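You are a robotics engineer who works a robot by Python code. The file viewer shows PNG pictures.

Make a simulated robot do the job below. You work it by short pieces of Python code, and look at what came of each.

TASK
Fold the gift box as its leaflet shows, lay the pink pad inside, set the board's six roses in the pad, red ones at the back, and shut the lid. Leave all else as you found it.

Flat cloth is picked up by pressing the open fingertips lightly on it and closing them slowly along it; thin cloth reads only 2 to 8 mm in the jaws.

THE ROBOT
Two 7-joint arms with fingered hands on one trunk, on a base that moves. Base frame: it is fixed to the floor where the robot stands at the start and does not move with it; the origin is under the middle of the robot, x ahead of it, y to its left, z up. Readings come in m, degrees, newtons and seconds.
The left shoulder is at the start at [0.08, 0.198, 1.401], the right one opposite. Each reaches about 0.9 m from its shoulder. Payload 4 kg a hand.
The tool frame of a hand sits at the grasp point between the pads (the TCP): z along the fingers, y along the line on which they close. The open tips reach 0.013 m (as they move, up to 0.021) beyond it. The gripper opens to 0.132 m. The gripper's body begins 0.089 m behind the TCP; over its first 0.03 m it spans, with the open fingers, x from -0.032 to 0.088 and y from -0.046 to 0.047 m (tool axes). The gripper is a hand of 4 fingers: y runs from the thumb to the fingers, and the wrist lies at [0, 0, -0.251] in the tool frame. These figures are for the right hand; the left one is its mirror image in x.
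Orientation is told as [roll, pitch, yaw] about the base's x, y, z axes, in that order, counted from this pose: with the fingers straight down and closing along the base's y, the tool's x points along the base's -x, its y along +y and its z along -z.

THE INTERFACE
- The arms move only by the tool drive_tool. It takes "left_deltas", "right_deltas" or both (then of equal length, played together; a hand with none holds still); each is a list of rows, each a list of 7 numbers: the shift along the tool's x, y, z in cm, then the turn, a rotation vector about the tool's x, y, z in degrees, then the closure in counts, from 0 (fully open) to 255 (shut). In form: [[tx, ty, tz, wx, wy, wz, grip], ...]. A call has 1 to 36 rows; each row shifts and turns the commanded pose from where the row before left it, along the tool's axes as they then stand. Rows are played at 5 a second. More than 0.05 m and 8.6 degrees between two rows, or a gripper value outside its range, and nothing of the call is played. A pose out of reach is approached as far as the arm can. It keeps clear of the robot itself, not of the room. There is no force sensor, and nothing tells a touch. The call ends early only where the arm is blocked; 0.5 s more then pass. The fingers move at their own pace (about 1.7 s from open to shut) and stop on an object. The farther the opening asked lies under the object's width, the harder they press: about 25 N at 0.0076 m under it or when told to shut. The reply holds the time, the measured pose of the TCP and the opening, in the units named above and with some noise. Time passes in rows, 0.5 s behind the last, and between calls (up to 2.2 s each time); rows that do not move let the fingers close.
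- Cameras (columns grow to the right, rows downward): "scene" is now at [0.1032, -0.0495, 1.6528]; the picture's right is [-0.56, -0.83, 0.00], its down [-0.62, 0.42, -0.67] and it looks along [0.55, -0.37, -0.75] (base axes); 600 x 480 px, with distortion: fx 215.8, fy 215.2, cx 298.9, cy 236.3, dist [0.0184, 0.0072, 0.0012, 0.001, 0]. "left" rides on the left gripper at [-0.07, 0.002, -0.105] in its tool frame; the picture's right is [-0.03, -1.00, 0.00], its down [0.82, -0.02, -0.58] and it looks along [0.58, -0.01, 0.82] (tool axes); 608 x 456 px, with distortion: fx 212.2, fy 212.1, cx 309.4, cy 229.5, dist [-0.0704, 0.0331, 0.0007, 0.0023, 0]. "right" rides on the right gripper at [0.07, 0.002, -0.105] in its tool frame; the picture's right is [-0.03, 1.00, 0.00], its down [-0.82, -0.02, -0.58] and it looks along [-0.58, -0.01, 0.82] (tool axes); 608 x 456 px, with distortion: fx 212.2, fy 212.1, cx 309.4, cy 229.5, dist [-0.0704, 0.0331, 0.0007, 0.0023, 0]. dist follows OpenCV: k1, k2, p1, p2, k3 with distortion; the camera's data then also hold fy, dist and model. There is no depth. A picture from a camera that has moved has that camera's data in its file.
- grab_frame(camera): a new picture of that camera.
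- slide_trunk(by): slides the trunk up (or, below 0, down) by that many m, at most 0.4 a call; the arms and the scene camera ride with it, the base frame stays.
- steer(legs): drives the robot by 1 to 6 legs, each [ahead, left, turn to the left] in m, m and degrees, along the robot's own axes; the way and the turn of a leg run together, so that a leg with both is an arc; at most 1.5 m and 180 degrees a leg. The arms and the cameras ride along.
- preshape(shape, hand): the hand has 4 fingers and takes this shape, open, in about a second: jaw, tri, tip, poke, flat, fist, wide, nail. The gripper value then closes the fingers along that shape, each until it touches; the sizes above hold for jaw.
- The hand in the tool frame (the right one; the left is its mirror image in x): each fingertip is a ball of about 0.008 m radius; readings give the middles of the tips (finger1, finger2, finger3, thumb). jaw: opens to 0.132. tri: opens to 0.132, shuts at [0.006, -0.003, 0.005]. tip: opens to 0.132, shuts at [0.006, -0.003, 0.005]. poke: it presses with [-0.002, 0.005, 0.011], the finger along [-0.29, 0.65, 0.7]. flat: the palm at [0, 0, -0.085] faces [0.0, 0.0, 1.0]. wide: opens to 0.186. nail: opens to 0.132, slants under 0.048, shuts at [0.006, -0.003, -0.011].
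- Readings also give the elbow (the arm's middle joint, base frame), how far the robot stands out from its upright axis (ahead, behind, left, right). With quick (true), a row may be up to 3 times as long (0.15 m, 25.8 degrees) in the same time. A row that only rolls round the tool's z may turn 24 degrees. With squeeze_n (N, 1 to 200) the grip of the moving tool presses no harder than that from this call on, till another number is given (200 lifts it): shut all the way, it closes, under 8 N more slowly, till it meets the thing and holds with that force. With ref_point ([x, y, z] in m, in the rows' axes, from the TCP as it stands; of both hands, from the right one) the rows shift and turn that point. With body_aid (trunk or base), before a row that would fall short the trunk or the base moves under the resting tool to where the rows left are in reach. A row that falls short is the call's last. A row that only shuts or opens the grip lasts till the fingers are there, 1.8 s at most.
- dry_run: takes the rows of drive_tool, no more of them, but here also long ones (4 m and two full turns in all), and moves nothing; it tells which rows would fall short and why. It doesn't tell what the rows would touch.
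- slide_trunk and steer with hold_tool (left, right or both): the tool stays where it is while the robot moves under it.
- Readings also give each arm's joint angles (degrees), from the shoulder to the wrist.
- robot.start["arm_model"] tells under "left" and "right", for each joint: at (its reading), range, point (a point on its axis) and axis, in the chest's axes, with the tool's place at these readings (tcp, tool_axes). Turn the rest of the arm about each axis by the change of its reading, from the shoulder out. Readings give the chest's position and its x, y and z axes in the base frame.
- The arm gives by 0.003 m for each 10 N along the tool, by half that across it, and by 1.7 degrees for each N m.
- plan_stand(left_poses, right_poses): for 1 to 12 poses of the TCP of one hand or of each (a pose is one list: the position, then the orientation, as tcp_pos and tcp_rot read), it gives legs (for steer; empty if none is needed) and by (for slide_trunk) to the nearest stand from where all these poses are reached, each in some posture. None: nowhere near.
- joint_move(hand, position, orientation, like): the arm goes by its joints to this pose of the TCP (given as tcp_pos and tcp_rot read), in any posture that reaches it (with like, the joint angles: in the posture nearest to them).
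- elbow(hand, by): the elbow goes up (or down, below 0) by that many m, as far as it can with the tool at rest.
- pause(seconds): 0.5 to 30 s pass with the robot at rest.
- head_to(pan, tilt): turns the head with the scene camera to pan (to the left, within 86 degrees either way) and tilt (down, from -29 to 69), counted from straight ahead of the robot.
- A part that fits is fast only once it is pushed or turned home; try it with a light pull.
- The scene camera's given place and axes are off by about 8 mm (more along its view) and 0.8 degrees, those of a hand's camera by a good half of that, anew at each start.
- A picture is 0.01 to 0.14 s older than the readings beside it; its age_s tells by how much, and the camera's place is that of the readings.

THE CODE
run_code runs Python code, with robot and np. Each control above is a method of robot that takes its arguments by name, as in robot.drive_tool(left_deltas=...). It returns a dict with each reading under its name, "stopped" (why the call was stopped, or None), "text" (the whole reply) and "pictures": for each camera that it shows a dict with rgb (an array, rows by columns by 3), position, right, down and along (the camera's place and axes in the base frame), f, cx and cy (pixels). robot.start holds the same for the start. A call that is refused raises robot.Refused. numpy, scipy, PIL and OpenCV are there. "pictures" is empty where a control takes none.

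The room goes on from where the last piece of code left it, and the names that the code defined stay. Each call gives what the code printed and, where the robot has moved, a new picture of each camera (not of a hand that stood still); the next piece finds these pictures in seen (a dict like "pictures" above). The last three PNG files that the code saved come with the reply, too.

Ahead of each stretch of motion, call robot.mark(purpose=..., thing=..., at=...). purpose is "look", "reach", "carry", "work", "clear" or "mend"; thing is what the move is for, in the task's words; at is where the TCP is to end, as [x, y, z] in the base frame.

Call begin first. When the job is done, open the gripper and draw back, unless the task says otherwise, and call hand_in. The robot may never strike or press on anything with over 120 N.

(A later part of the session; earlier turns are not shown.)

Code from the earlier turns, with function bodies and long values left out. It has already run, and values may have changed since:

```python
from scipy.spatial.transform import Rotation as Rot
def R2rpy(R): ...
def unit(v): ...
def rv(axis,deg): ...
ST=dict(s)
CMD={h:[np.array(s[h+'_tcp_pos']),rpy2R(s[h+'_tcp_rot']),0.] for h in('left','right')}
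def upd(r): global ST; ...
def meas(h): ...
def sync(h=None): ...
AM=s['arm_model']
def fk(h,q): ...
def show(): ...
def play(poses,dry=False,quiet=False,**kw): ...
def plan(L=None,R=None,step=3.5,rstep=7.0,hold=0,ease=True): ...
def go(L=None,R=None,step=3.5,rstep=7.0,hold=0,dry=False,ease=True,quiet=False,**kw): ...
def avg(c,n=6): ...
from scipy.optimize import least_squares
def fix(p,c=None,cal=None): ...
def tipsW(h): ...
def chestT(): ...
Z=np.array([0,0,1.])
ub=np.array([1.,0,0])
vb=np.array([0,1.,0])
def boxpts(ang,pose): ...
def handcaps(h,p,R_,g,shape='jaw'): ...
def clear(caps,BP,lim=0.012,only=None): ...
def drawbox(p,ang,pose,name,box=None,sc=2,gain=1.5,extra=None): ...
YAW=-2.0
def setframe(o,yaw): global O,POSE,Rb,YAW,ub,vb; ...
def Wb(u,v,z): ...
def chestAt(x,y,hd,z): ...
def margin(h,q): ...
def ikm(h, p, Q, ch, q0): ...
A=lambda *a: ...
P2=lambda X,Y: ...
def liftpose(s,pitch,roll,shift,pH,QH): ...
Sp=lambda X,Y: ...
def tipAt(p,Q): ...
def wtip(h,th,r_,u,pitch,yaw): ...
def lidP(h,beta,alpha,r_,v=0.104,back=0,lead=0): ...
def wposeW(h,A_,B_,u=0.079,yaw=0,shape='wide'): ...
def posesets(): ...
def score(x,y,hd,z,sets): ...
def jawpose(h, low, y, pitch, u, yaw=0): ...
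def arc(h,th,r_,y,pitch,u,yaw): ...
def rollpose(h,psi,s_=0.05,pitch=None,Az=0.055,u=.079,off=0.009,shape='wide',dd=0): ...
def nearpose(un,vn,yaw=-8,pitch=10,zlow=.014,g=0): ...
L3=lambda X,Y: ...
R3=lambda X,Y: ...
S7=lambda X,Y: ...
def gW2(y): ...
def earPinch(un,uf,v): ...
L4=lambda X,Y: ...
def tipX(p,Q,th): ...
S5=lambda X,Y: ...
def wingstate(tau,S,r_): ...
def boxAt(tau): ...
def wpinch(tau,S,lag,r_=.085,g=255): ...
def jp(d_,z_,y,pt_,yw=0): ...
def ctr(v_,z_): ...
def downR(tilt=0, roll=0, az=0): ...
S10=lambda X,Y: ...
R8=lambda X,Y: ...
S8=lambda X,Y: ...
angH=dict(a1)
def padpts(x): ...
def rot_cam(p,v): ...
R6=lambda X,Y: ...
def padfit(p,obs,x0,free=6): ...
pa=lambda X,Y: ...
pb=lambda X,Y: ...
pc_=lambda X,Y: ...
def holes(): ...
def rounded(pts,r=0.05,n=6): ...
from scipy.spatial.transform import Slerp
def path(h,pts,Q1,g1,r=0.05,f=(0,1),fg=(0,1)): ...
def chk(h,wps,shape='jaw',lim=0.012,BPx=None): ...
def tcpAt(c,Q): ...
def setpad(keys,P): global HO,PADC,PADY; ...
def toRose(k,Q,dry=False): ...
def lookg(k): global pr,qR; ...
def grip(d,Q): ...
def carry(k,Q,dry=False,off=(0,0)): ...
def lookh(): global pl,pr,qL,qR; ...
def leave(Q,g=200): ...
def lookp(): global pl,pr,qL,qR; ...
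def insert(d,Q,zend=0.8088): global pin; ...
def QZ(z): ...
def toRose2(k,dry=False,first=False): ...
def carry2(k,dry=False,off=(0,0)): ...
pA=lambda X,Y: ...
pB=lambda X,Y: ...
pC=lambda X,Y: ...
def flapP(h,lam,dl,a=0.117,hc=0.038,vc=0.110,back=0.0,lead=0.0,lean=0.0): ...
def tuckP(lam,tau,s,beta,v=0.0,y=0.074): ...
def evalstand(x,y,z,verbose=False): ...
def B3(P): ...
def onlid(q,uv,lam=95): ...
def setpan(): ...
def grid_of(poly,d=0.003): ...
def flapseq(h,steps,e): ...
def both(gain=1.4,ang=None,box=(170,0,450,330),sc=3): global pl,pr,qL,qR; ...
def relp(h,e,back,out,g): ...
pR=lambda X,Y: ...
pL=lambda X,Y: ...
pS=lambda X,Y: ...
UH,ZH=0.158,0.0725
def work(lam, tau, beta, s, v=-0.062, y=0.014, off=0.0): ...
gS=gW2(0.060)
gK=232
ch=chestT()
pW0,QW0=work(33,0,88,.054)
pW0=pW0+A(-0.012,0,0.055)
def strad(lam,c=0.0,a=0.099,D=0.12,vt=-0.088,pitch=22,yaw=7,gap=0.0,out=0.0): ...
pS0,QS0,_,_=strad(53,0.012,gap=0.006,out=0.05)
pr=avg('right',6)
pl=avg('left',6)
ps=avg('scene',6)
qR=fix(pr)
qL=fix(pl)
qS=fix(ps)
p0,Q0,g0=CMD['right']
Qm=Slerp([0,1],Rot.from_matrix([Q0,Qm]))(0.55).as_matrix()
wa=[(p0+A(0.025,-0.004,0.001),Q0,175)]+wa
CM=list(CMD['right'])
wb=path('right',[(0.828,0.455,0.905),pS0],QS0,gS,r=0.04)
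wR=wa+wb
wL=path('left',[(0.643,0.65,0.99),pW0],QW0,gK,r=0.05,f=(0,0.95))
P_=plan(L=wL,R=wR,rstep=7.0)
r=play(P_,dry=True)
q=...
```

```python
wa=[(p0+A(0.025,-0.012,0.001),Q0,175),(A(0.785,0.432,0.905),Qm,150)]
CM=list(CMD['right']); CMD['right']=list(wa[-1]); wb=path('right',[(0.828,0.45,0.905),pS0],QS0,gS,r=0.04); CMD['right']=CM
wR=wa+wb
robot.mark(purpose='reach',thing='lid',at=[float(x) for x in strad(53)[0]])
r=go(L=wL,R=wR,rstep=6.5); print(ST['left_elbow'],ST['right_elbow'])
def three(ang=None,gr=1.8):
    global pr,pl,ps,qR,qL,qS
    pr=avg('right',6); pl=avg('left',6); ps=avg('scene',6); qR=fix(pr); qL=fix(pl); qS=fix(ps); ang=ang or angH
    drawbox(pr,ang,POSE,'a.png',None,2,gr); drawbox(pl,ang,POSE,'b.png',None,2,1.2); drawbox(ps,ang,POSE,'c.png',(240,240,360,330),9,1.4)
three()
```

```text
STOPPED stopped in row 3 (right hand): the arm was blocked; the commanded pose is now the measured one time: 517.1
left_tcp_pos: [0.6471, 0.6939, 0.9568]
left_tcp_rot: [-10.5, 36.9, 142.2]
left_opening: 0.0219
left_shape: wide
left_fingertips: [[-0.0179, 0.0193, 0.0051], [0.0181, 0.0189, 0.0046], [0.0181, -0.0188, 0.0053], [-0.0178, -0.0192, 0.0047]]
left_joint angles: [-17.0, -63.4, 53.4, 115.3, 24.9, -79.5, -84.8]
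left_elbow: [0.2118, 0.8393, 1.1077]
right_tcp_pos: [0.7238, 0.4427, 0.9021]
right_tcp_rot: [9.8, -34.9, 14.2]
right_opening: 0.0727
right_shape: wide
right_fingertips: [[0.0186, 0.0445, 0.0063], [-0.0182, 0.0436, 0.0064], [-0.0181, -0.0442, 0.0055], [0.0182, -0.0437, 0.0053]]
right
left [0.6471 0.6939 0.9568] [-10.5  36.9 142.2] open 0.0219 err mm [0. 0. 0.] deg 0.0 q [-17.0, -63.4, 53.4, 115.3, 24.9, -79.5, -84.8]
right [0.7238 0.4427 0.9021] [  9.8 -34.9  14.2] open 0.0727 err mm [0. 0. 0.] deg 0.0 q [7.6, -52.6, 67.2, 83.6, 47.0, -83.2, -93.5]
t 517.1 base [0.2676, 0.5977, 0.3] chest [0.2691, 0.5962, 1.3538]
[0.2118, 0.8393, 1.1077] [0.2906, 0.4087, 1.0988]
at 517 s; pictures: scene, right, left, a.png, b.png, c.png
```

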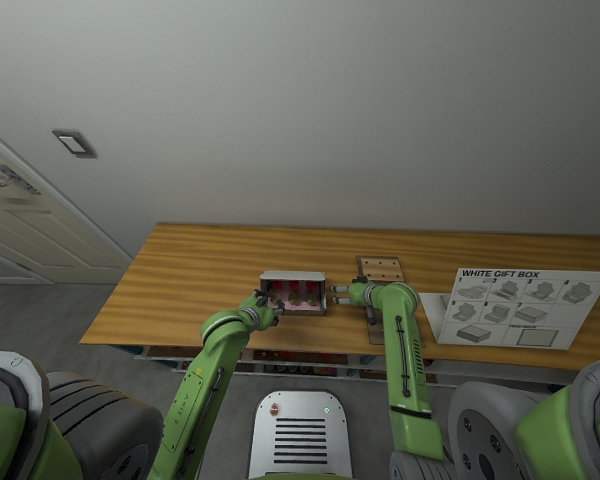

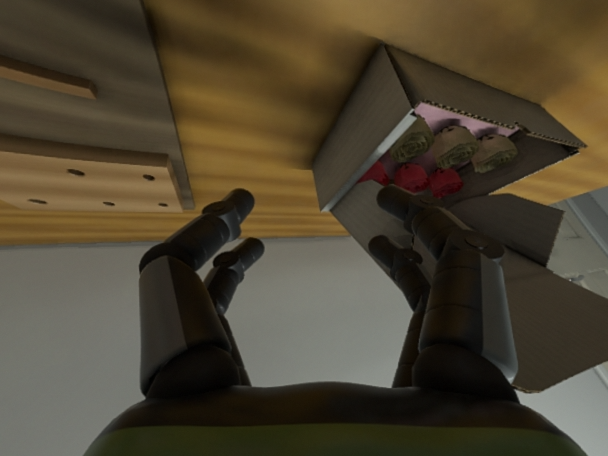

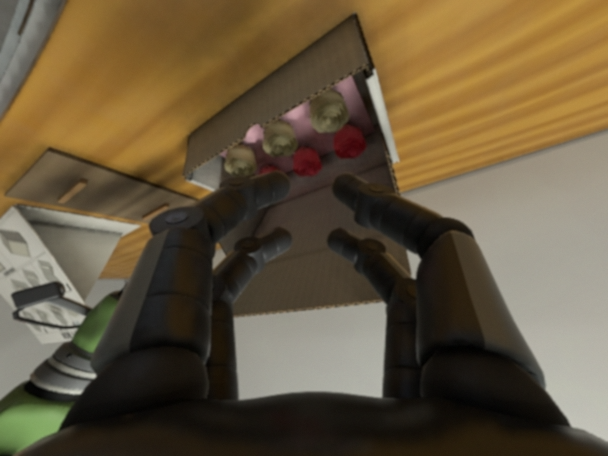

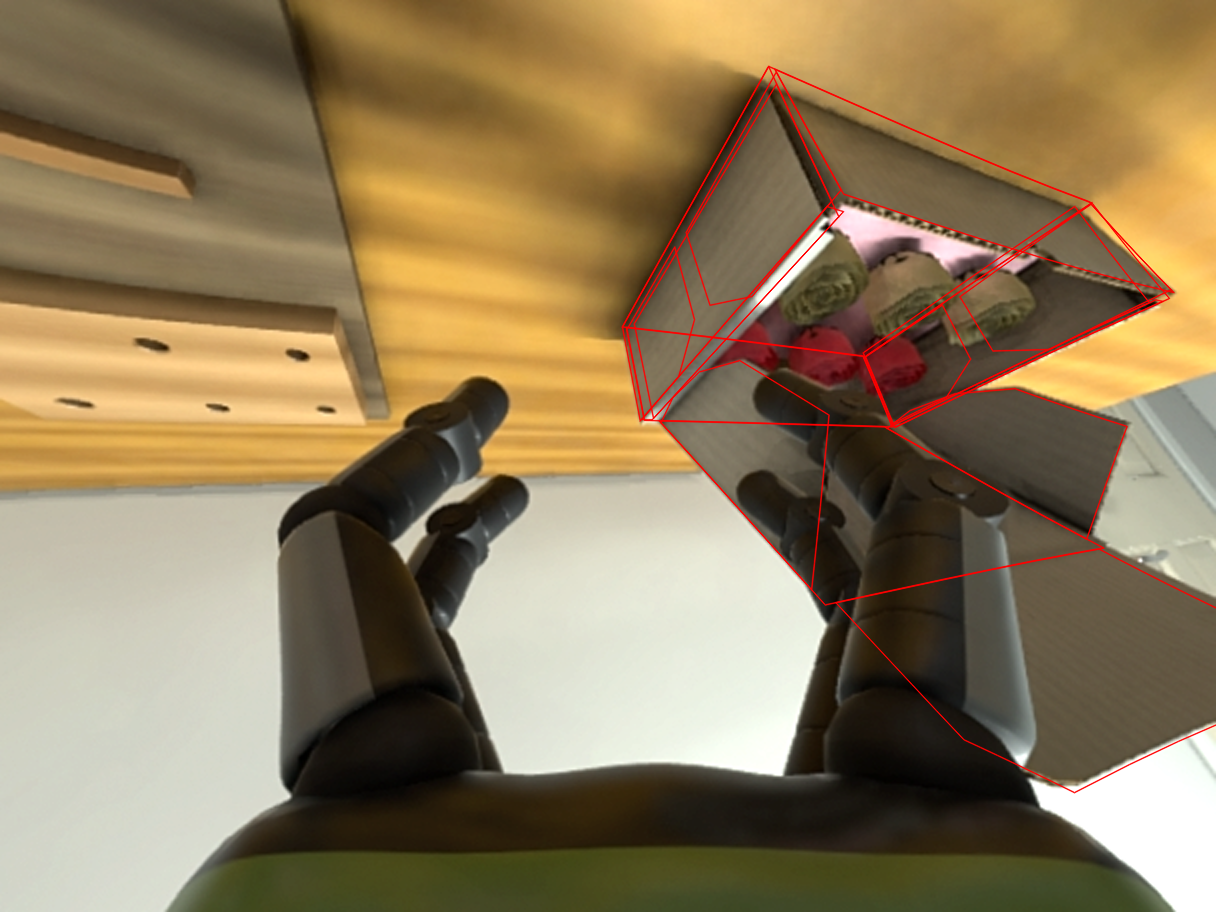

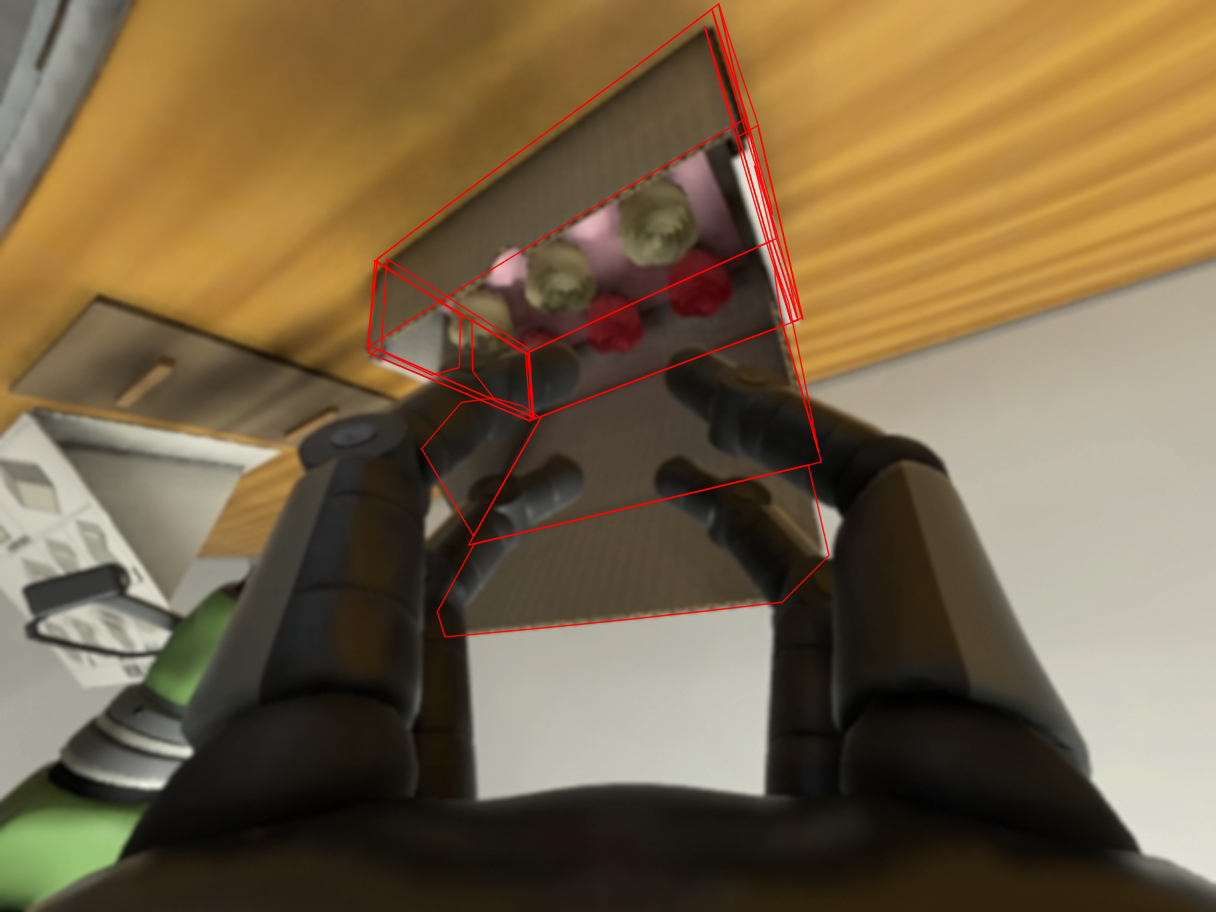

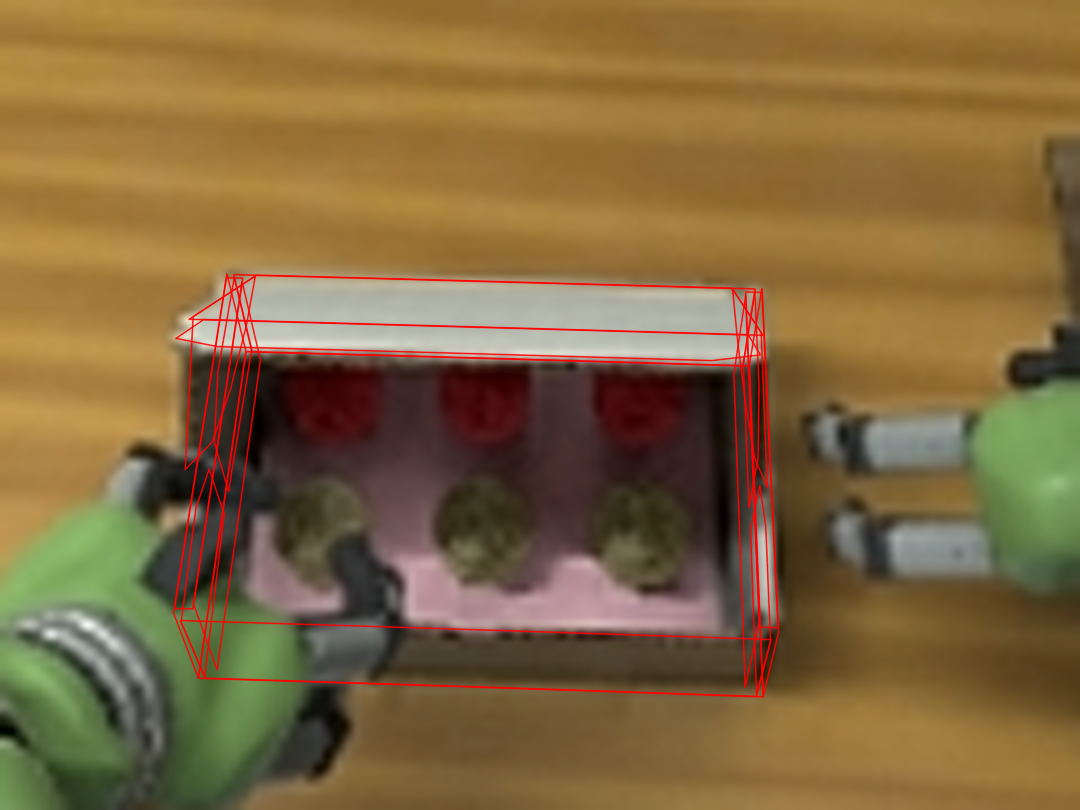

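```python
import inspect
print(ST['text'])
print(AM['right']['range'],AM['left']['range'])
three()
from PIL import Image
Image.fromarray(np.clip(ps['rgb'],0,255).astype(np.uint8)).resize((1200,960),Image.LANCZOS).save('c.png')
```

```text
time: 517.1
left_tcp_pos: [0.6471, 0.6939, 0.9568]
left_tcp_rot: [-10.5, 36.9, 142.2]
left_opening: 0.0219
left_shape: wide
left_fingertips: [[-0.0179, 0.0193, 0.0051], [0.0181, 0.0189, 0.0046], [0.0181, -0.0188, 0.0053], [-0.0178, -0.0192, 0.0047]]
left_joint angles: [-17.0, -63.4, 53.4, 115.3, 24.9, -79.5, -84.8]
left_elbow: [0.2118, 0.8393, 1.1077]
right_tcp_pos: [0.7238, 0.4427, 0.9021]
right_tcp_rot: [9.8, -34.9, 14.2]
right_opening: 0.0727
right_shape: wide
right_fingertips: [[0.0186, 0.0445, 0.0063], [-0.0182, 0.0436, 0.0064], [-0.0181, -0.0442, 0.0055], [0.0182, -0.0437, 0.0053]]
right_joint angles: [7.6, -52.6, 67.2, 83.6, 47.0, -83.2, -93.5]
right_elbow: [0.2906, 0.4087, 1.0988]
left joints allow a turn about the tool's z of: [90.0, -250.0]
right joints allow a turn about the tool's z of: [30.0, -80.0]
trunk travel left (down, up): [-0.763, 0.077]
robot x, y, heading: [0.2676, 0.5977, 0.3]
stands out: [0.5, 0.275, 0.309, 0.286]
chest position: [0.2691, 0.5962, 1.3538]
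chest axes: [[1.0, -0.0004, -0.0002], [0.0004, 1.0, 0.0], [0.0002, 0.0, 1.0]]
head pan, tilt: [0.0, 50.0]
stopped in row 3 (right hand): the arm was blocked; the commanded pose is now the measured one
[[-107.0, 107.0], [-66.0, 124.0], [-26.0, 95.0], [2.0, 147.0], [-164.0, 164.0], [-164.0, 164.0], [-172.0, 172.0]] [[-107.0, 107.0], [-66.0, 124.0], [-26.0, 95.0], [2.0, 147.0], [-164.0, 164.0], [-164.0, 164.0], [-172.0, 172.0]]
at 517 s; pictures: a.png, b.png, c.png
```

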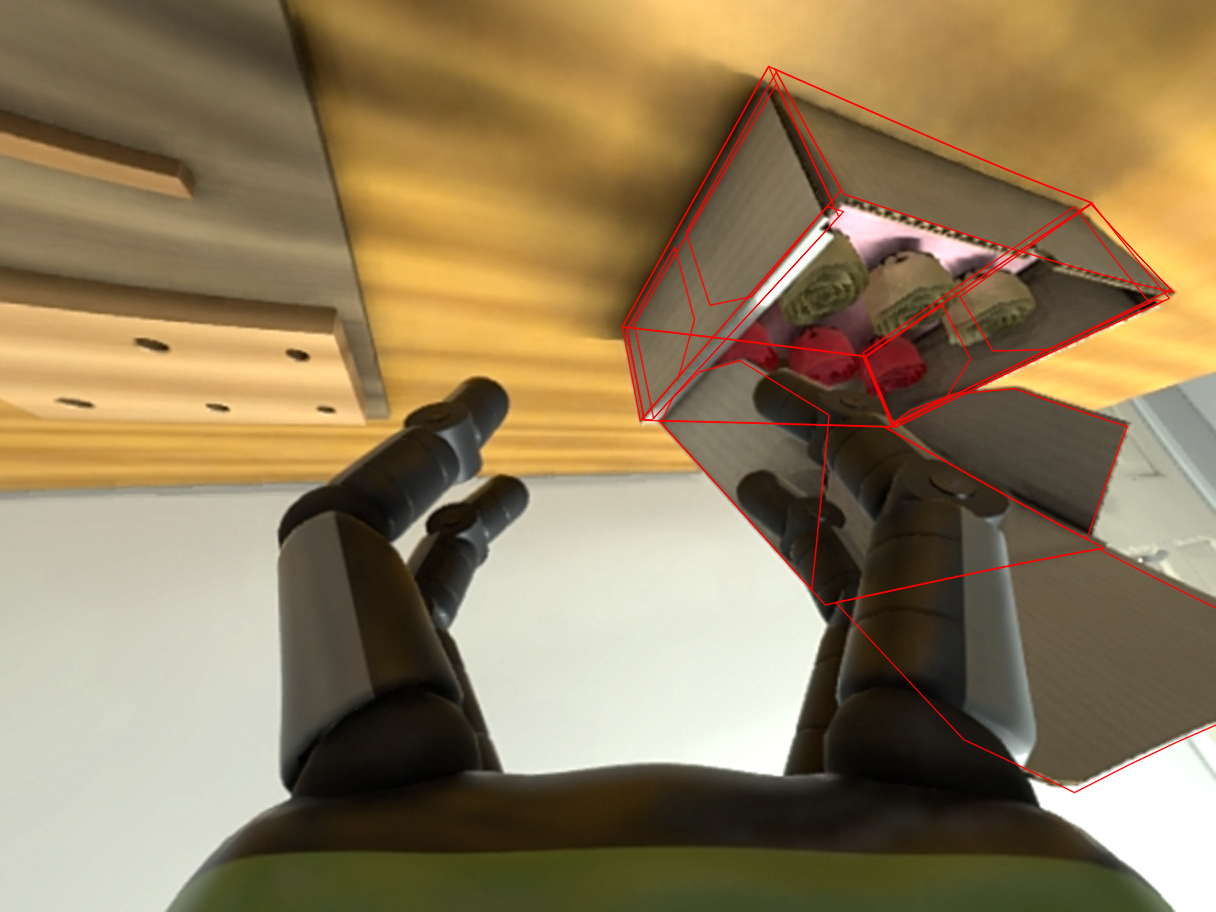

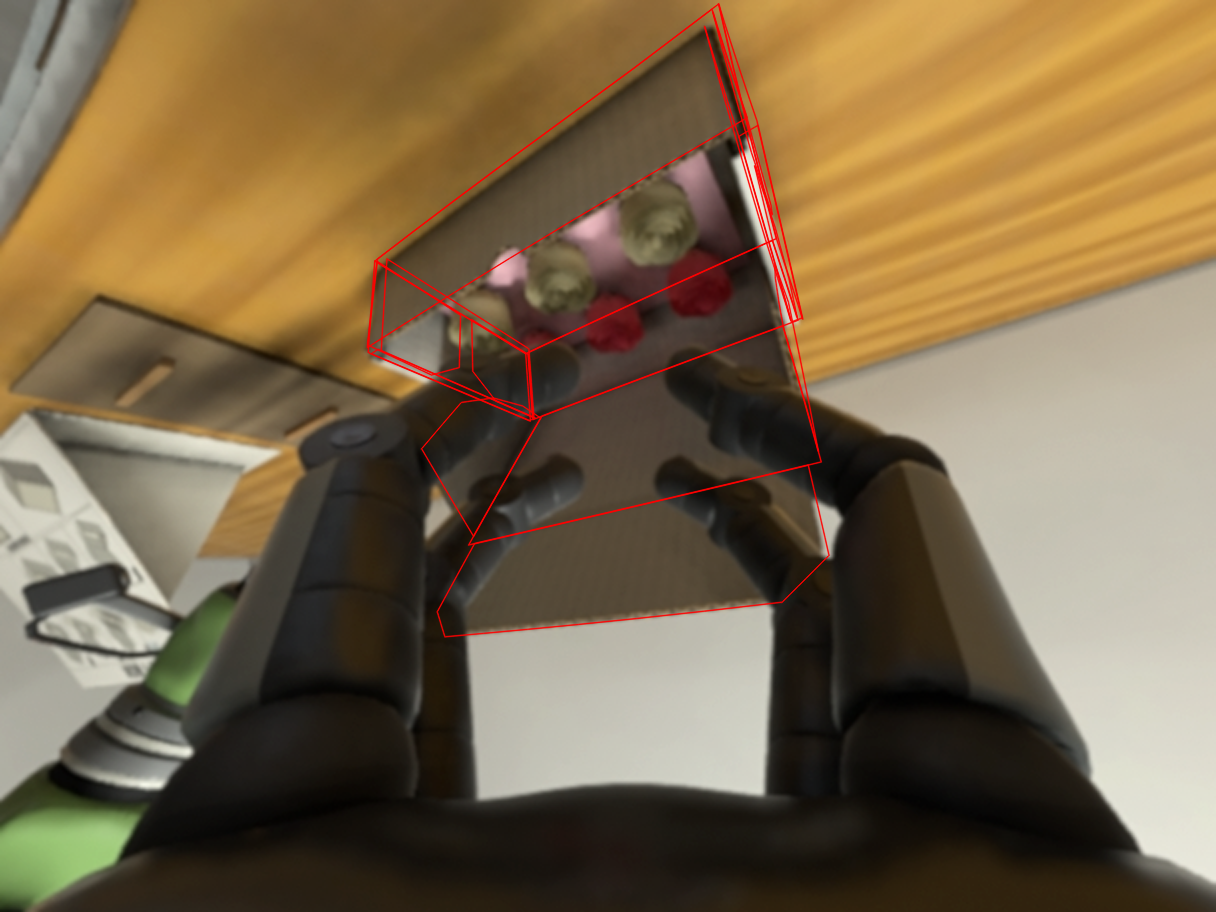

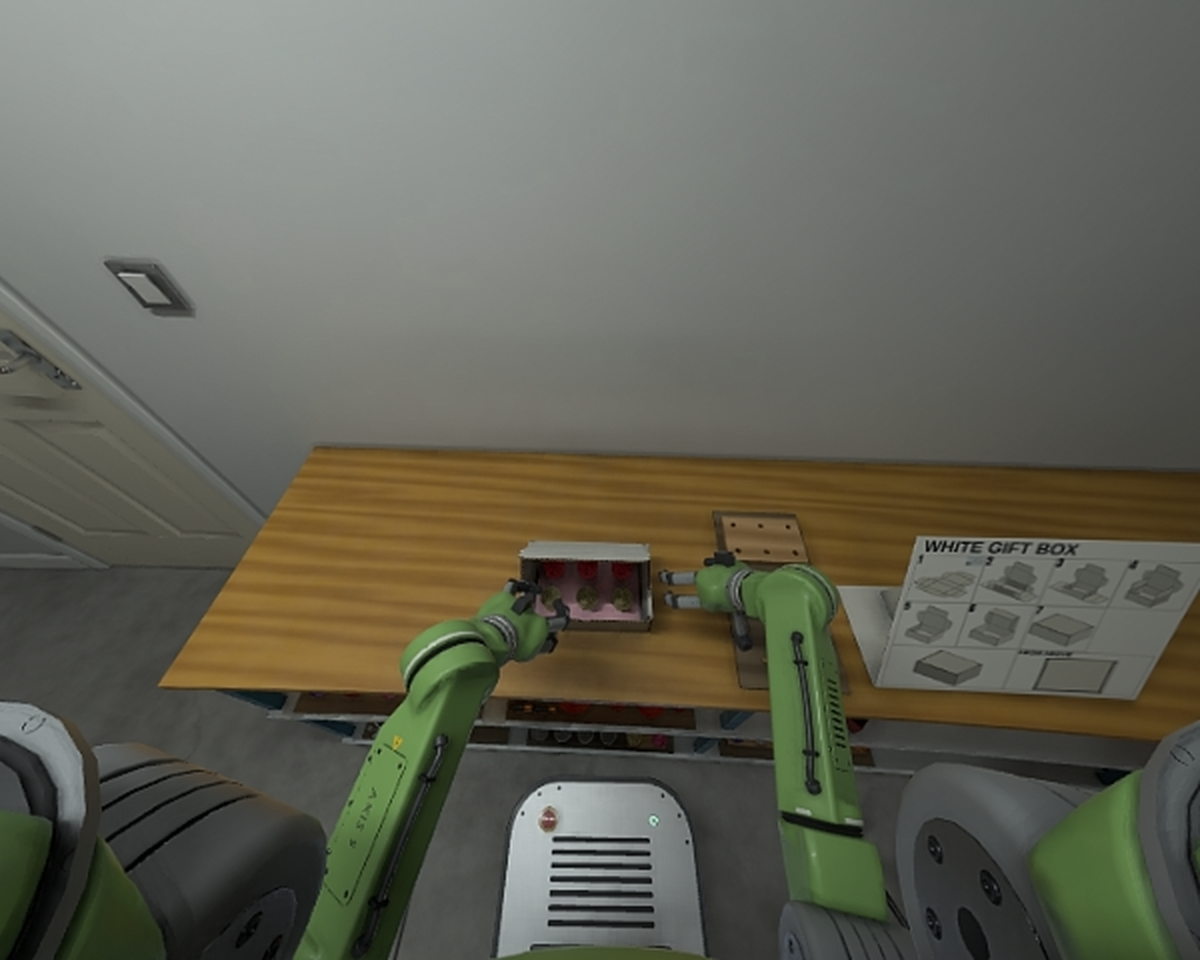

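```python
def family(h,p,Q,ch=None,n=40,seed=0):
    ch=ch or chestT(); cp_,cR=ch; pc=cR.T@(np.array(p)-cp_); Rc=cR.T@Q; rg=np.array(AM[h]['range'],float); rng=np.random.default_rng(seed); S=[]
    for i in range(n):
        q0=rng.uniform(rg[:,0]*.8,rg[:,1]*.8); q0=np.clip(q0,rg[:,0]+1,rg[:,1]-1)
        def f(q):
            a,B,_=fk(h,q); return np.r_[(a-pc)*300,Rot.from_matrix(B.T@Rc).as_rotvec()*60]
        o=least_squares(f,q0,bounds=(rg[:,0],rg[:,1]),x_scale=30,max_nfev=60)
        if o.cost<0.01:
            a,B,pts=fk(h,o.x); S.append((o.x,pts[3]))
    return S
pS0,QS0,_,_=strad(53,0.012,gap=0.006,out=0.05)
print('cur',fk('right',np.array(ST['right_joint angles']))[2].round(3))
for nm,(p,Q) in {'cur':meas('right'),'S0':(pS0,QS0),'S33':strad(33)[:2],'S0deg':strad(0)[:2]}.items():
    print(nm,p.round(3),R2rpy(Q).round(0))
    S=[s for s in family('right',p,Q,n=60) if s[0][5]<0]
    for q,e in sorted(S,key=lambda s:s[1][1])[::max(1,len(S)//8)]: print('   ',q.round(0),e.round(3),margin('right',q).min().round(0))
```

```text
cur [[ 0.078 -0.196  0.1  ]
 [ 0.078 -0.196  0.   ]
 [-0.054 -0.179 -0.102]
 [ 0.023 -0.189 -0.255]
 [ 0.124 -0.203 -0.277]
 [ 0.327 -0.23  -0.247]
 [ 0.363 -0.208 -0.303]]
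cur [0.724 0.443 0.902] [ 10. -35.  14.]
    [   8.   -8.  -10.  132.   53. -101.  -80.] [ 0.036 -0.191 -0.337] 15.0
    [   8.   -4.  -20.  136.   53. -101.  -80.] [ 0.036 -0.191 -0.336] 6.0
    [  8. -26.  23. 113.  52. -97. -83.] [ 0.032 -0.19  -0.32 ] 34.0
    [  8. -29.  28. 110.  51. -96. -84.] [ 0.031 -0.19  -0.315] 37.0
    [  8. -34.  37. 105.  50. -94. -86.] [ 0.029 -0.19  -0.305] 32.0
    [   8.  -66.   89.   66.   45.  -73. -101.] [ 0.026 -0.189 -0.209] 0.0
    [  8. -63.  85.  69.  45. -75. -99.] [ 0.025 -0.189 -0.218] 3.0
    [  8. -47.  58.  90.  48. -87. -91.] [ 0.024 -0.189 -0.273] 19.0
    [  8. -59.  77.  75.  46. -78. -97.] [ 0.024 -0.189 -0.234] 7.0
S0 [0.84  0.508 0.901] [ 66. -24.  16.]
    [  13.   65.  -14.    3.   98. -111. -120.] [ 0.375 -0.267 -0.149] 1.0
    [  13.   69.  -26.   12.   98. -112. -118.] [ 0.369 -0.266 -0.156] 0.0
    [  13.   47.   10.    3.  100. -116. -112.] [ 0.354 -0.262 -0.175] 1.0
    [  13.   47.   10.    3.  100. -116. -112.] [ 0.353 -0.262 -0.176] 1.0
    [  13.   42.    8.   17.  103. -121. -103.] [ 0.334 -0.258 -0.207] 15.0
    [  13.   42.    5.   21.  104. -122. -101.] [ 0.33  -0.257 -0.213] 19.0
    [  13.   42.    4.   23.  104. -122. -101.] [ 0.329 -0.256 -0.215] 21.0
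    [  13.   42.    4.   24.  105. -122. -100.] [ 0.329 -0.256 -0.216] 22.0
    [  13.   56.  -26.   39.  105. -122. -100.] [ 0.327 -0.256 -0.219] 0.0
    [  13.   56.  -26.   39.  105. -122. -100.] [ 0.327 -0.256 -0.219] 0.0
    [  13.   46.   -8.   34.  106. -124.  -97.] [ 0.323 -0.255 -0.227] 18.0
    [  13.   46.   -9.   34.  106. -124.  -97.] [ 0.323 -0.255 -0.227] 17.0
    [  13.   47.  -11.   35.  106. -124.  -97.] [ 0.323 -0.255 -0.227] 15.0
S33 [0.811 0.55  0.869] [ 61. -40.  26.]
    [  10.   32.   25.    2.  100. -111. -132.] [ 0.324 -0.237 -0.204] 0.0
    [  10.   31.   25.    3.  100. -111. -132.] [ 0.322 -0.237 -0.205] 1.0
    [  10.   29.   22.   13.  101. -114. -127.] [ 0.309 -0.235 -0.224] 11.0
    [  10.   29.   16.   23.  103. -116. -122.] [ 0.299 -0.233 -0.241] 21.0
    [  10.   30.    9.   31.  104. -118. -119.] [ 0.293 -0.232 -0.253] 29.0
    [  10.   31.    5.   34.  104. -118. -118.] [ 0.291 -0.232 -0.256] 31.0
    [  10.   46.  -26.   51.  104. -119. -117.] [ 0.29  -0.232 -0.26 ] 0.0
    [  10.   33.    1.   38.  104. -119. -117.] [ 0.29  -0.232 -0.26 ] 27.0
    [  10.   44.  -22.   50.  105. -119. -117.] [ 0.289 -0.232 -0.262] 4.0
S0deg [0.796 0.544 0.834] [ 49. -55.  41.]
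    [  11.   41.    8.    3.   97. -107. -159.] [ 0.334 -0.244 -0.209] 1.0
    [  11.   35.    3.   22.  100. -113. -148.] [ 0.304 -0.238 -0.246] 20.0
    [  11.   35.    1.   25.  100. -113. -148.] [ 0.301 -0.238 -0.249] 23.0
    [  11.   36.   -0.   26.  101. -114. -147.] [ 0.3   -0.238 -0.251] 24.0
    [  11.   36.   -0.   27.  101. -114. -147.] [ 0.3   -0.238 -0.251] 25.0
    [  11.   46.  -22.   38.  101. -114. -146.] [ 0.299 -0.237 -0.253] 4.0
    [  11.   44.  -18.   37.  101. -114. -146.] [ 0.297 -0.237 -0.255] 8.0
    [  11.   43.  -16.   37.  101. -114. -145.] [ 0.297 -0.237 -0.256] 10.0
at 517 s; pictures: none, as the robot has not moved
```

```python
RP=[strad(53,0.012,gap=0.006,out=0.05)[:2],strad(53)[:2],strad(33)[:2],strad(17)[:2],strad(0)[:2]]
LP=[work(33,0,90,.054,off=0.05),work(33,0,90,.054),work(33,35,66,.05),work(33,65,46,.048),work(30,98,50,.043),work(17,100,55,.040)]
def trunkd(pts):
    P=np.vstack([np.linspace(pts[i],pts[i+1],8) for i in range(2,6)])
    d=np.hypot(np.maximum(np.abs(P[:,0]+0.02)-0.06,0),np.maximum(np.abs(P[:,1])-0.05,0))-0.06
    return d.min()
print('blocked posture', trunkd(fk('right',np.array(ST['right_joint angles']))[2]))
for (x,y,hd,z) in [(0.268,0.597,0,1.354),(0.22,0.55,0,1.30),(0.22,0.52,0,1.28),(0.20,0.52,0,1.26),(0.22,0.50,5,1.28),(0.22,0.52,10,1.28),(0.24,0.52,0,1.30)]:
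    ch=chestAt(x,y,hd,z); print((x,y,hd,z))
    for h,PP,q in(('right',RP,np.array([5,20,10,50,100,-115,-105.])),('left',LP,np.array([-40,-26,51,91,49,-140,-90.]))):
        s=''
        for p,Q in PP:
            q,e=ikm(h,p,Q,ch,q); s+=' | m%d e%.0f t%.3f'%(margin(h,q).min(),e,trunkd(fk(h,q)[2]))
        print('  ',h,s,q.round(0))
```

```text
blocked posture 0.0686696666839483
(0.268, 0.597, 0, 1.354)
   right  | m24 e0 t0.172 | m26 e0 t0.155 | m25 e0 t0.149 | m25 e0 t0.148 | m23 e0 t0.156 [  11.   38.   -2.   26.  100. -114. -148.]
   left  | m10 e0 t0.084 | m17 e0 t0.082 | m33 e0 t0.065 | m28 e0 t0.046 | m32 e0 t0.056 | m34 e0 t0.060 [ -53.  -32.   41.   85.   -2.  -87. -100.]
(0.22, 0.55, 0, 1.3)
   right  | m18 e0 t0.183 | m24 e0 t0.164 | m26 e0 t0.154 | m25 e0 t0.153 | m24 e0 t0.157 [   5.   42.   -1.   27.  102. -111. -140.]
   left  | m0 e0 t0.091 | m6 e0 t0.090 | m26 e0 t0.082 | m24 e0 t0.071 | m29 e0 t0.077 | m31 e0 t0.079 [ -40.  -34.   47.   91.    5.  -90. -115.]
(0.22, 0.52, 0, 1.28)
   right  | m25 e0 t0.161 | m27 e0 t0.148 | m28 e0 t0.144 | m24 e0 t0.144 | m25 e0 t0.145 [   2.   37.   -1.   40.  103. -111. -131.]
   left  | m0 e12 t0.092 | m0 e0 t0.092 | m29 e0 t0.087 | m25 e0 t0.078 | m29 e0 t0.083 | m31 e0 t0.084 [ -35.  -35.   42.  100.    9.  -94. -120.]
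(0.2, 0.52, 0, 1.26)
   right  | m22 e0 t0.178 | m25 e0 t0.163 | m26 e0 t0.154 | m25 e0 t0.151 | m24 e0 t0.153 [   2.   42.   -1.   35.  103. -111. -132.]
   left  | m0 e14 t0.093 | m0 e1 t0.092 | m24 e0 t0.088 | m32 e0 t0.081 | m36 e0 t0.085 | m37 e0 t0.086 [ -32.  -28.   38.  103.   13. -100. -121.]
(0.22, 0.5, 5, 1.28)
   right  | m34 e0 t0.151 | m36 e0 t0.141 | m32 e0 t0.137 | m27 e0 t0.138 | m24 e0 t0.140 [   5.   32.   -1.   49.  104. -112. -127.]
   left  | m0 e6 t0.092 | m0 e0 t0.091 | m24 e0 t0.086 | m24 e0 t0.078 | m29 e0 t0.082 | m31 e0 t0.084 [ -35.  -34.   44.   98.   11.  -92. -125.]
(0.22, 0.52, 10, 1.28)
   right  | m37 e0 t0.153 | m37 e0 t0.141 | m31 e0 t0.139 | m26 e0 t0.140 | m25 e0 t0.141 [  14.   28.   -1.   56.  107. -118. -123.]
   left  | m0 e0 t0.087 | m4 e0 t0.086 | m25 e0 t0.078 | m24 e0 t0.070 | m29 e0 t0.074 | m32 e0 t0.076 [ -42.  -34.   53.   87.    9.  -90. -123.]
(0.24, 0.52, 0, 1.3)
   right  | m26 e0 t0.148 | m28 e0 t0.137 | m33 e0 t0.134 | m27 e0 t0.135 | m25 e0 t0.138 [   2.   33.   -1.   44.  103. -111. -132.]
   left  | m0 e7 t0.092 | m1 e0 t0.091 | m24 e0 t0.085 | m25 e0 t0.074 | m29 e0 t0.079 | m31 e0 t0.082 [ -37.  -35.   36.  104.    7.  -91. -118.]
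at 517 s; pictures: none, as the robot has not moved
```

```python
LP=[work(33,0,84,.054,off=0.03),work(33,0,84,.054),work(33,35,66,.05),work(33,65,46,.048),work(30,98,50,.043),work(17,100,55,.040)]
for (x,y,hd,z) in [(0.24,0.54,0,1.354),(0.24,0.54,0,1.33),(0.24,0.52,0,1.34),(0.25,0.52,0,1.354),(0.23,0.52,0,1.33),(0.22,0.52,4,1.33),(0.23,0.53,5,1.34)]:
    ch=chestAt(x,y,hd,z); print((x,y,hd,z))
    for h,PP,q in(('right',RP,np.array([5,20,10,50,100,-115,-105.])),('left',LP,np.array([-40,-26,51,91,49,-140,-90.]))):
        s=''
        for p,Q in PP:
            q,e=ikm(h,p,Q,ch,q); s+=' | m%d(j%d) e%.0f t%.3f'%(margin(h,q).min(),margin(h,q).argmin()+1,e,trunkd(fk(h,q)[2]))
        print('  ',h,s)
```

```text
(0.24, 0.54, 0, 1.354)
   right  | m14(j3) e5 t0.181 | m14(j3) e4 t0.171 | m17(j3) e0 t0.166 | m15(j3) e1 t0.166 | m14(j3) e6 t0.166
   left  | m17(j6) e0 t0.089 | m22(j6) e0 t0.088 | m26(j2) e0 t0.081 | m25(j2) e0 t0.069 | m29(j2) e0 t0.075 | m32(j2) e0 t0.078
(0.24, 0.54, 0, 1.33)
   right  | m23(j4) e0 t0.170 | m25(j3) e0 t0.156 | m24(j3) e0 t0.148 | m25(j3) e0 t0.146 | m23(j4) e0 t0.153
   left  | m12(j3) e0 t0.089 | m16(j6) e0 t0.088 | m26(j2) e0 t0.081 | m24(j2) e0 t0.069 | m29(j2) e0 t0.075 | m31(j2) e0 t0.078
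(0.24, 0.52, 0, 1.34)
   right  | m18(j3) e0 t0.174 | m20(j3) e0 t0.161 | m24(j3) e0 t0.148 | m25(j3) e0 t0.147 | m16(j3) e1 t0.162
   left  | m14(j6) e0 t0.091 | m18(j6) e0 t0.090 | m24(j2) e0 t0.085 | m24(j2) e0 t0.074 | m29(j2) e0 t0.079 | m31(j2) e0 t0.082
(0.25, 0.52, 0, 1.354)
   right  | m20(j3) e0 t0.170 | m20(j3) e0 t0.159 | m25(j3) e0 t0.146 | m24(j3) e0 t0.145 | m15(j3) e1 t0.161
   left  | m16(j6) e0 t0.091 | m21(j6) e0 t0.090 | m25(j2) e0 t0.083 | m26(j2) e0 t0.071 | m30(j2) e0 t0.078 | m33(j2) e0 t0.080
(0.23, 0.52, 0, 1.33)
   right  | m14(j3) e1 t0.180 | m15(j3) e1 t0.169 | m24(j3) e0 t0.152 | m24(j3) e0 t0.150 | m15(j3) e1 t0.165
   left  | m13(j3) e0 t0.091 | m17(j6) e0 t0.091 | m25(j2) e0 t0.086 | m24(j2) e0 t0.076 | m29(j2) e0 t0.081 | m31(j2) e0 t0.083
(0.22, 0.52, 4, 1.33)
   right  | m17(j3) e0 t0.184 | m20(j3) e0 t0.169 | m25(j3) e0 t0.155 | m25(j3) e0 t0.153 | m18(j3) e0 t0.167
   left  | m15(j6) e0 t0.089 | m18(j6) e0 t0.089 | m30(j2) e0 t0.083 | m26(j2) e0 t0.075 | m31(j2) e0 t0.079 | m34(j2) e0 t0.081
(0.23, 0.53, 5, 1.34)
   right  | m23(j4) e0 t0.174 | m24(j3) e0 t0.161 | m25(j3) e0 t0.152 | m25(j3) e0 t0.150 | m22(j3) e0 t0.159
   left  | m16(j6) e0 t0.088 | m20(j6) e0 t0.087 | m30(j2) e0 t0.080 | m27(j2) e0 t0.070 | m31(j2) e0 t0.075 | m34(j2) e0 t0.077
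at 517 s; pictures: none, as the robot has not moved
```

```python
robot.mark(purpose='mend',thing='stand for shutting the lid',at=[0.724,0.443,0.902])
r=upd(robot.steer(legs=[[-0.029,-0.067,2.5]],hold_tool='right')); print(r['stopped']); sync(); show()
if not r['stopped']:
    r=upd(robot.slide_trunk(by=-0.024,hold_tool='both')); print(r['stopped']); sync(); show()
print(ST['right_elbow'],ST['left_elbow'],fk('right',np.array(ST['right_joint angles']))[2].round(3))
```

```text
None
left [0.6155 0.6438 0.9555] [-10.5  36.8 144.8] open 0.0219 err mm [0. 0. 0.] deg 0.0 q [-17.1, -63.4, 53.4, 115.3, 24.9, -79.4, -84.7]
right [0.725  0.4445 0.9023] [ 10.  -34.7  14.2] open 0.0737 err mm [0. 0. 0.] deg 0.0 q [-4.0, -48.3, 67.3, 79.9, 37.8, -78.5, -80.6]
t 519.1 base [0.2392, 0.5345, 2.3] chest [0.2405, 0.5314, 1.3535]
None
left [0.6162 0.6448 0.9551] [-10.4  36.8 144.8] open 0.0219 err mm [0. 0. 0.] deg 0.0 q [-17.0, -63.1, 54.3, 118.1, 26.8, -84.5, -82.7]
right [0.7241 0.446  0.902 ] [ 10.  -34.5  14.3] open 0.0737 err mm [0. 0. 0.] deg 0.0 q [-4.0, -48.6, 68.4, 82.6, 39.0, -82.8, -78.1]
t 520.1 base [0.2392, 0.5347, 2.3] chest [0.2411, 0.5317, 1.3341]
[0.2957, 0.3351, 1.0787] [0.1773, 0.7655, 1.0868] [[ 0.078 -0.196  0.1  ]
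 [ 0.078 -0.196  0.   ]
 [-0.047 -0.205 -0.111]
 [ 0.043 -0.199 -0.257]
 [ 0.146 -0.192 -0.271]
 [ 0.348 -0.178 -0.226]
 [ 0.384 -0.158 -0.283]]
at 520 s; pictures: scene, left
```

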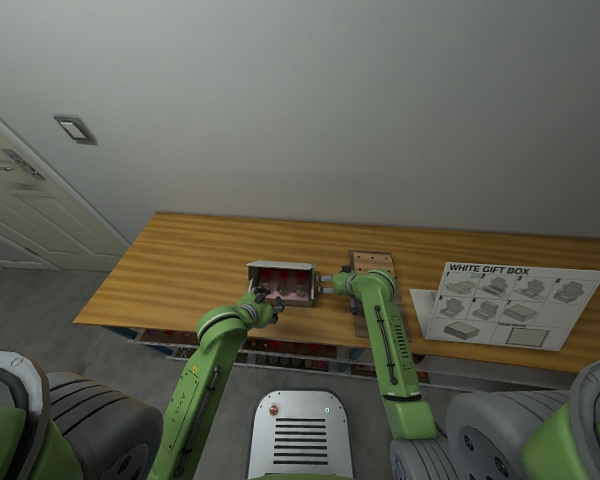

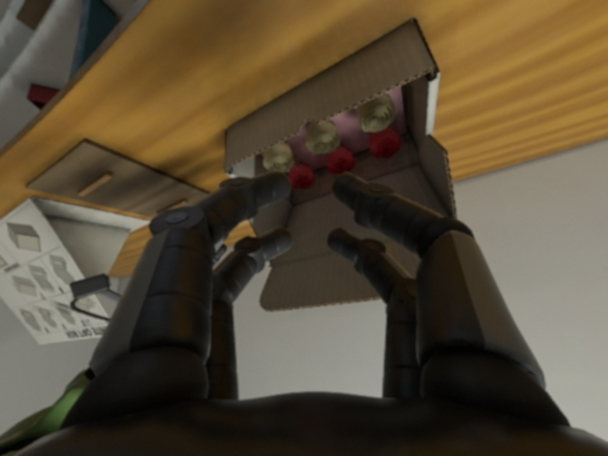

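```python
CMD['left'][2]=224.; CMD['right'][2]=155.
gS=gW2(0.06)
pS0,QS0,_,_=strad(53,0.012,gap=0.008,out=0.05)
print(pS0,B3(pS0),B3(CMD['right'][0]))
wR=path('right',[A(0.79,0.455,0.905),pS0],QS0,gS,r=0.04,f=(0,0.95),fg=(0,0.7))
chk('right',wR,'wide',lim=0.02)
pW0,QW0=work(33,0,84,.054,off=0.05); print(pW0,R2rpy(QW0),B3(pW0))
go(R=wR,dry=True)
three()
```

```text
[0.8414 0.5079 0.9009] [[ 0.1679 -0.117   0.1398]] [[ 0.0524 -0.1821  0.1409]]
0 [0.732 0.447 0.902] m 25.0 e 0.0 {'Dr': (15.8, '-f3')}
1 [0.746 0.449 0.903] m 30.0 e 0.0 {'Dr': (14.8, '-f3')}
2 [0.761 0.452 0.904] m 32.0 e 0.0 {'L': (14.3, '-f3'), 'Dr': (13.9, '-f3')}
3 [0.775 0.456 0.904] m 32.0 e 0.0 {'L': (13.9, '-f3'), 'Dr': (13.9, '-f3')}
4 [0.788 0.461 0.904] m 31.0 e 0.0 {'L': (19.0, '+f3'), 'Dr': (15.2, '+f3')}
5 [0.8   0.469 0.904] m 31.0 e 0.0 {'L': (12.1, '+f3'), 'Dr': (12.0, '+f3')}
6 [0.812 0.478 0.903] m 25.0 e 0.0 {'L': (10.8, '+f3'), 'Dr': (10.8, '+f3')}
7 [0.823 0.489 0.902] m 25.0 e 0.0 {'L': (15.6, '+f3'), 'Dr': (15.6, '+f3')}
10 rows
[0.6782 0.5674 0.9991] [-6.   0.  88.4] [[ 0.0031 -0.062   0.238 ]]
every row is in reach
right fingertips at the last pose, as now bent (base frame): [[0.804, 0.521, 0.929], [0.835, 0.53, 0.944], [0.878, 0.504, 0.871], [0.846, 0.494, 0.856]]
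at 520 s; pictures: scene, a.png, b.png, c.png
```

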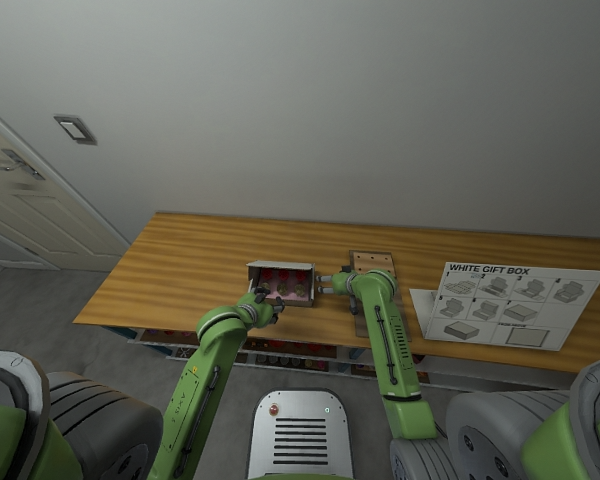

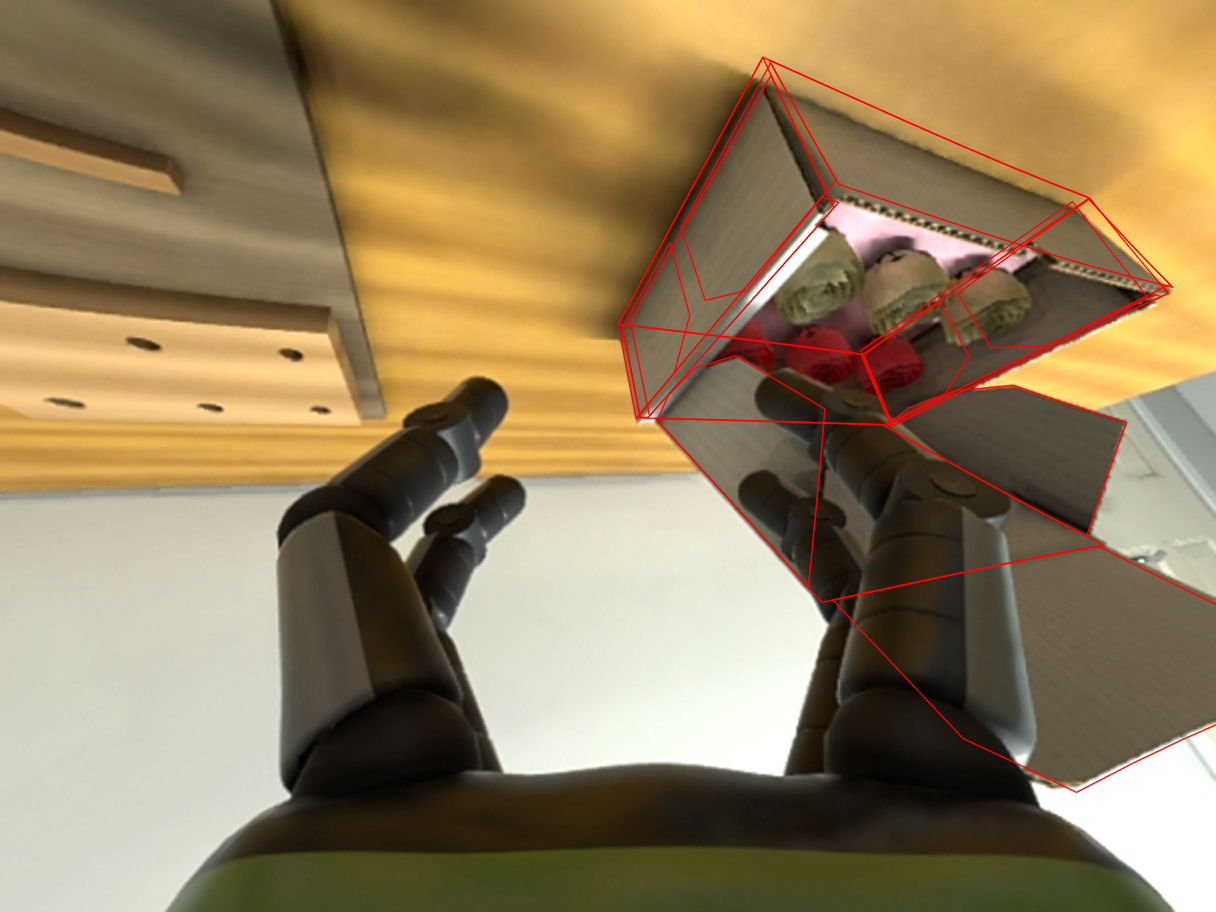

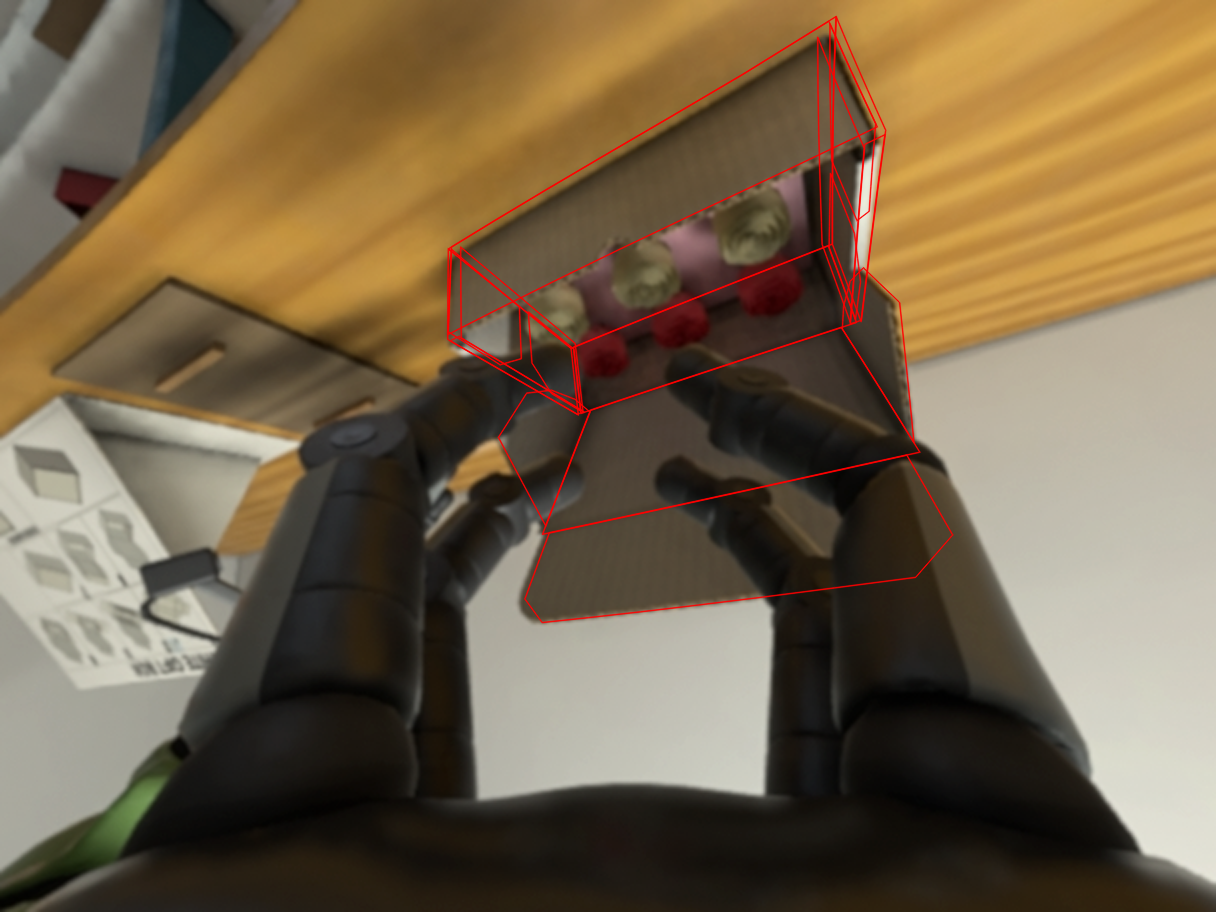

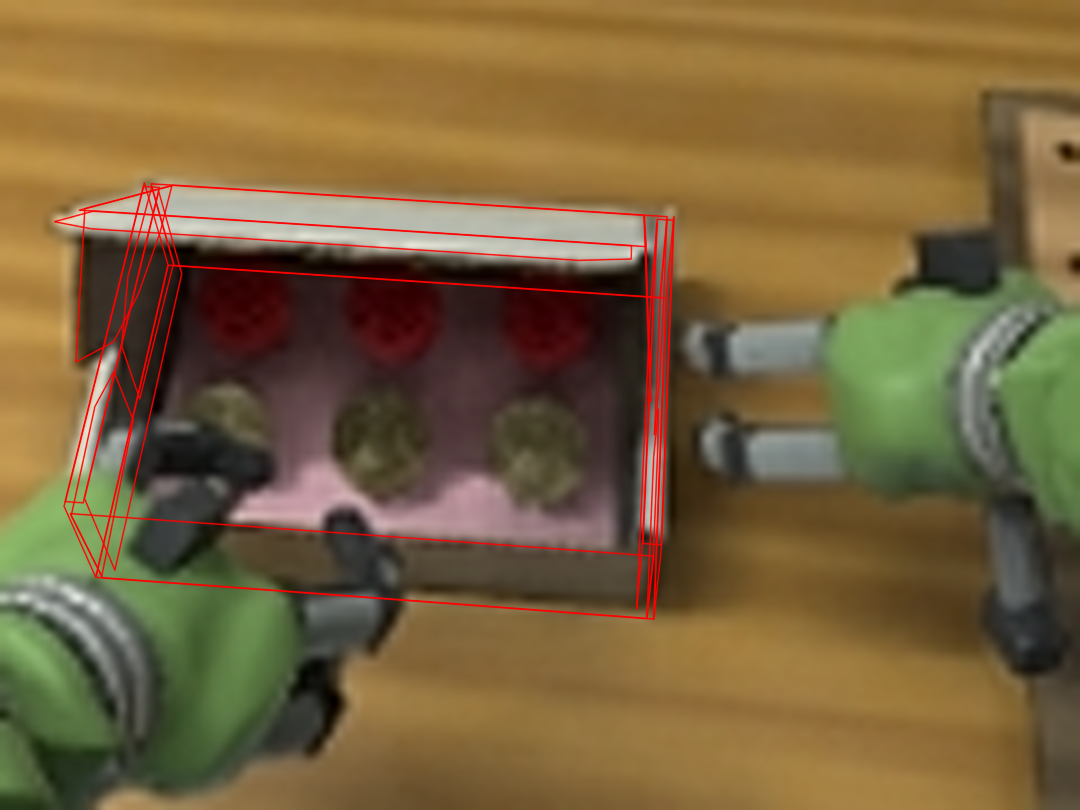

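```python
robot.mark(purpose='reach',thing='lid of the gift box',at=[float(x) for x in pS0])
wR=path('right',[A(0.79,0.448,0.905),pS0],QS0,gS,r=0.04,f=(0,0.95),fg=(0,0.7))
r=go(R=wR,step=2.0,rstep=5.5)
print(B3(tipsW('right')))
three()
```

```text
left [0.6165 0.6444 0.9546] [-10.4  36.8 144.8] open 0.0219 err mm [ 0.3 -0.4 -0.5] deg 0.0 q [-17.1, -66.5, 58.7, 116.7, 26.4, -83.8, -82.9]
right [0.841  0.5073 0.9013] [ 65.6 -24.7  16.2] open 0.106 err mm [-0.4 -0.6  0.4] deg 0.1 q [9.3, 35.9, 22.2, 12.3, 103.0, -114.4, -101.8]
t 523.6 base [0.2392, 0.5347, 2.3] chest [0.2425, 0.5317, 1.3256]
[[ 0.1223 -0.1001  0.182 ]
 [ 0.1523 -0.0913  0.1964]
 [ 0.2127 -0.124   0.0955]
 [ 0.1816 -0.1347  0.0808]]
at 524 s; pictures: scene, right, a.png, b.png, c.png
```

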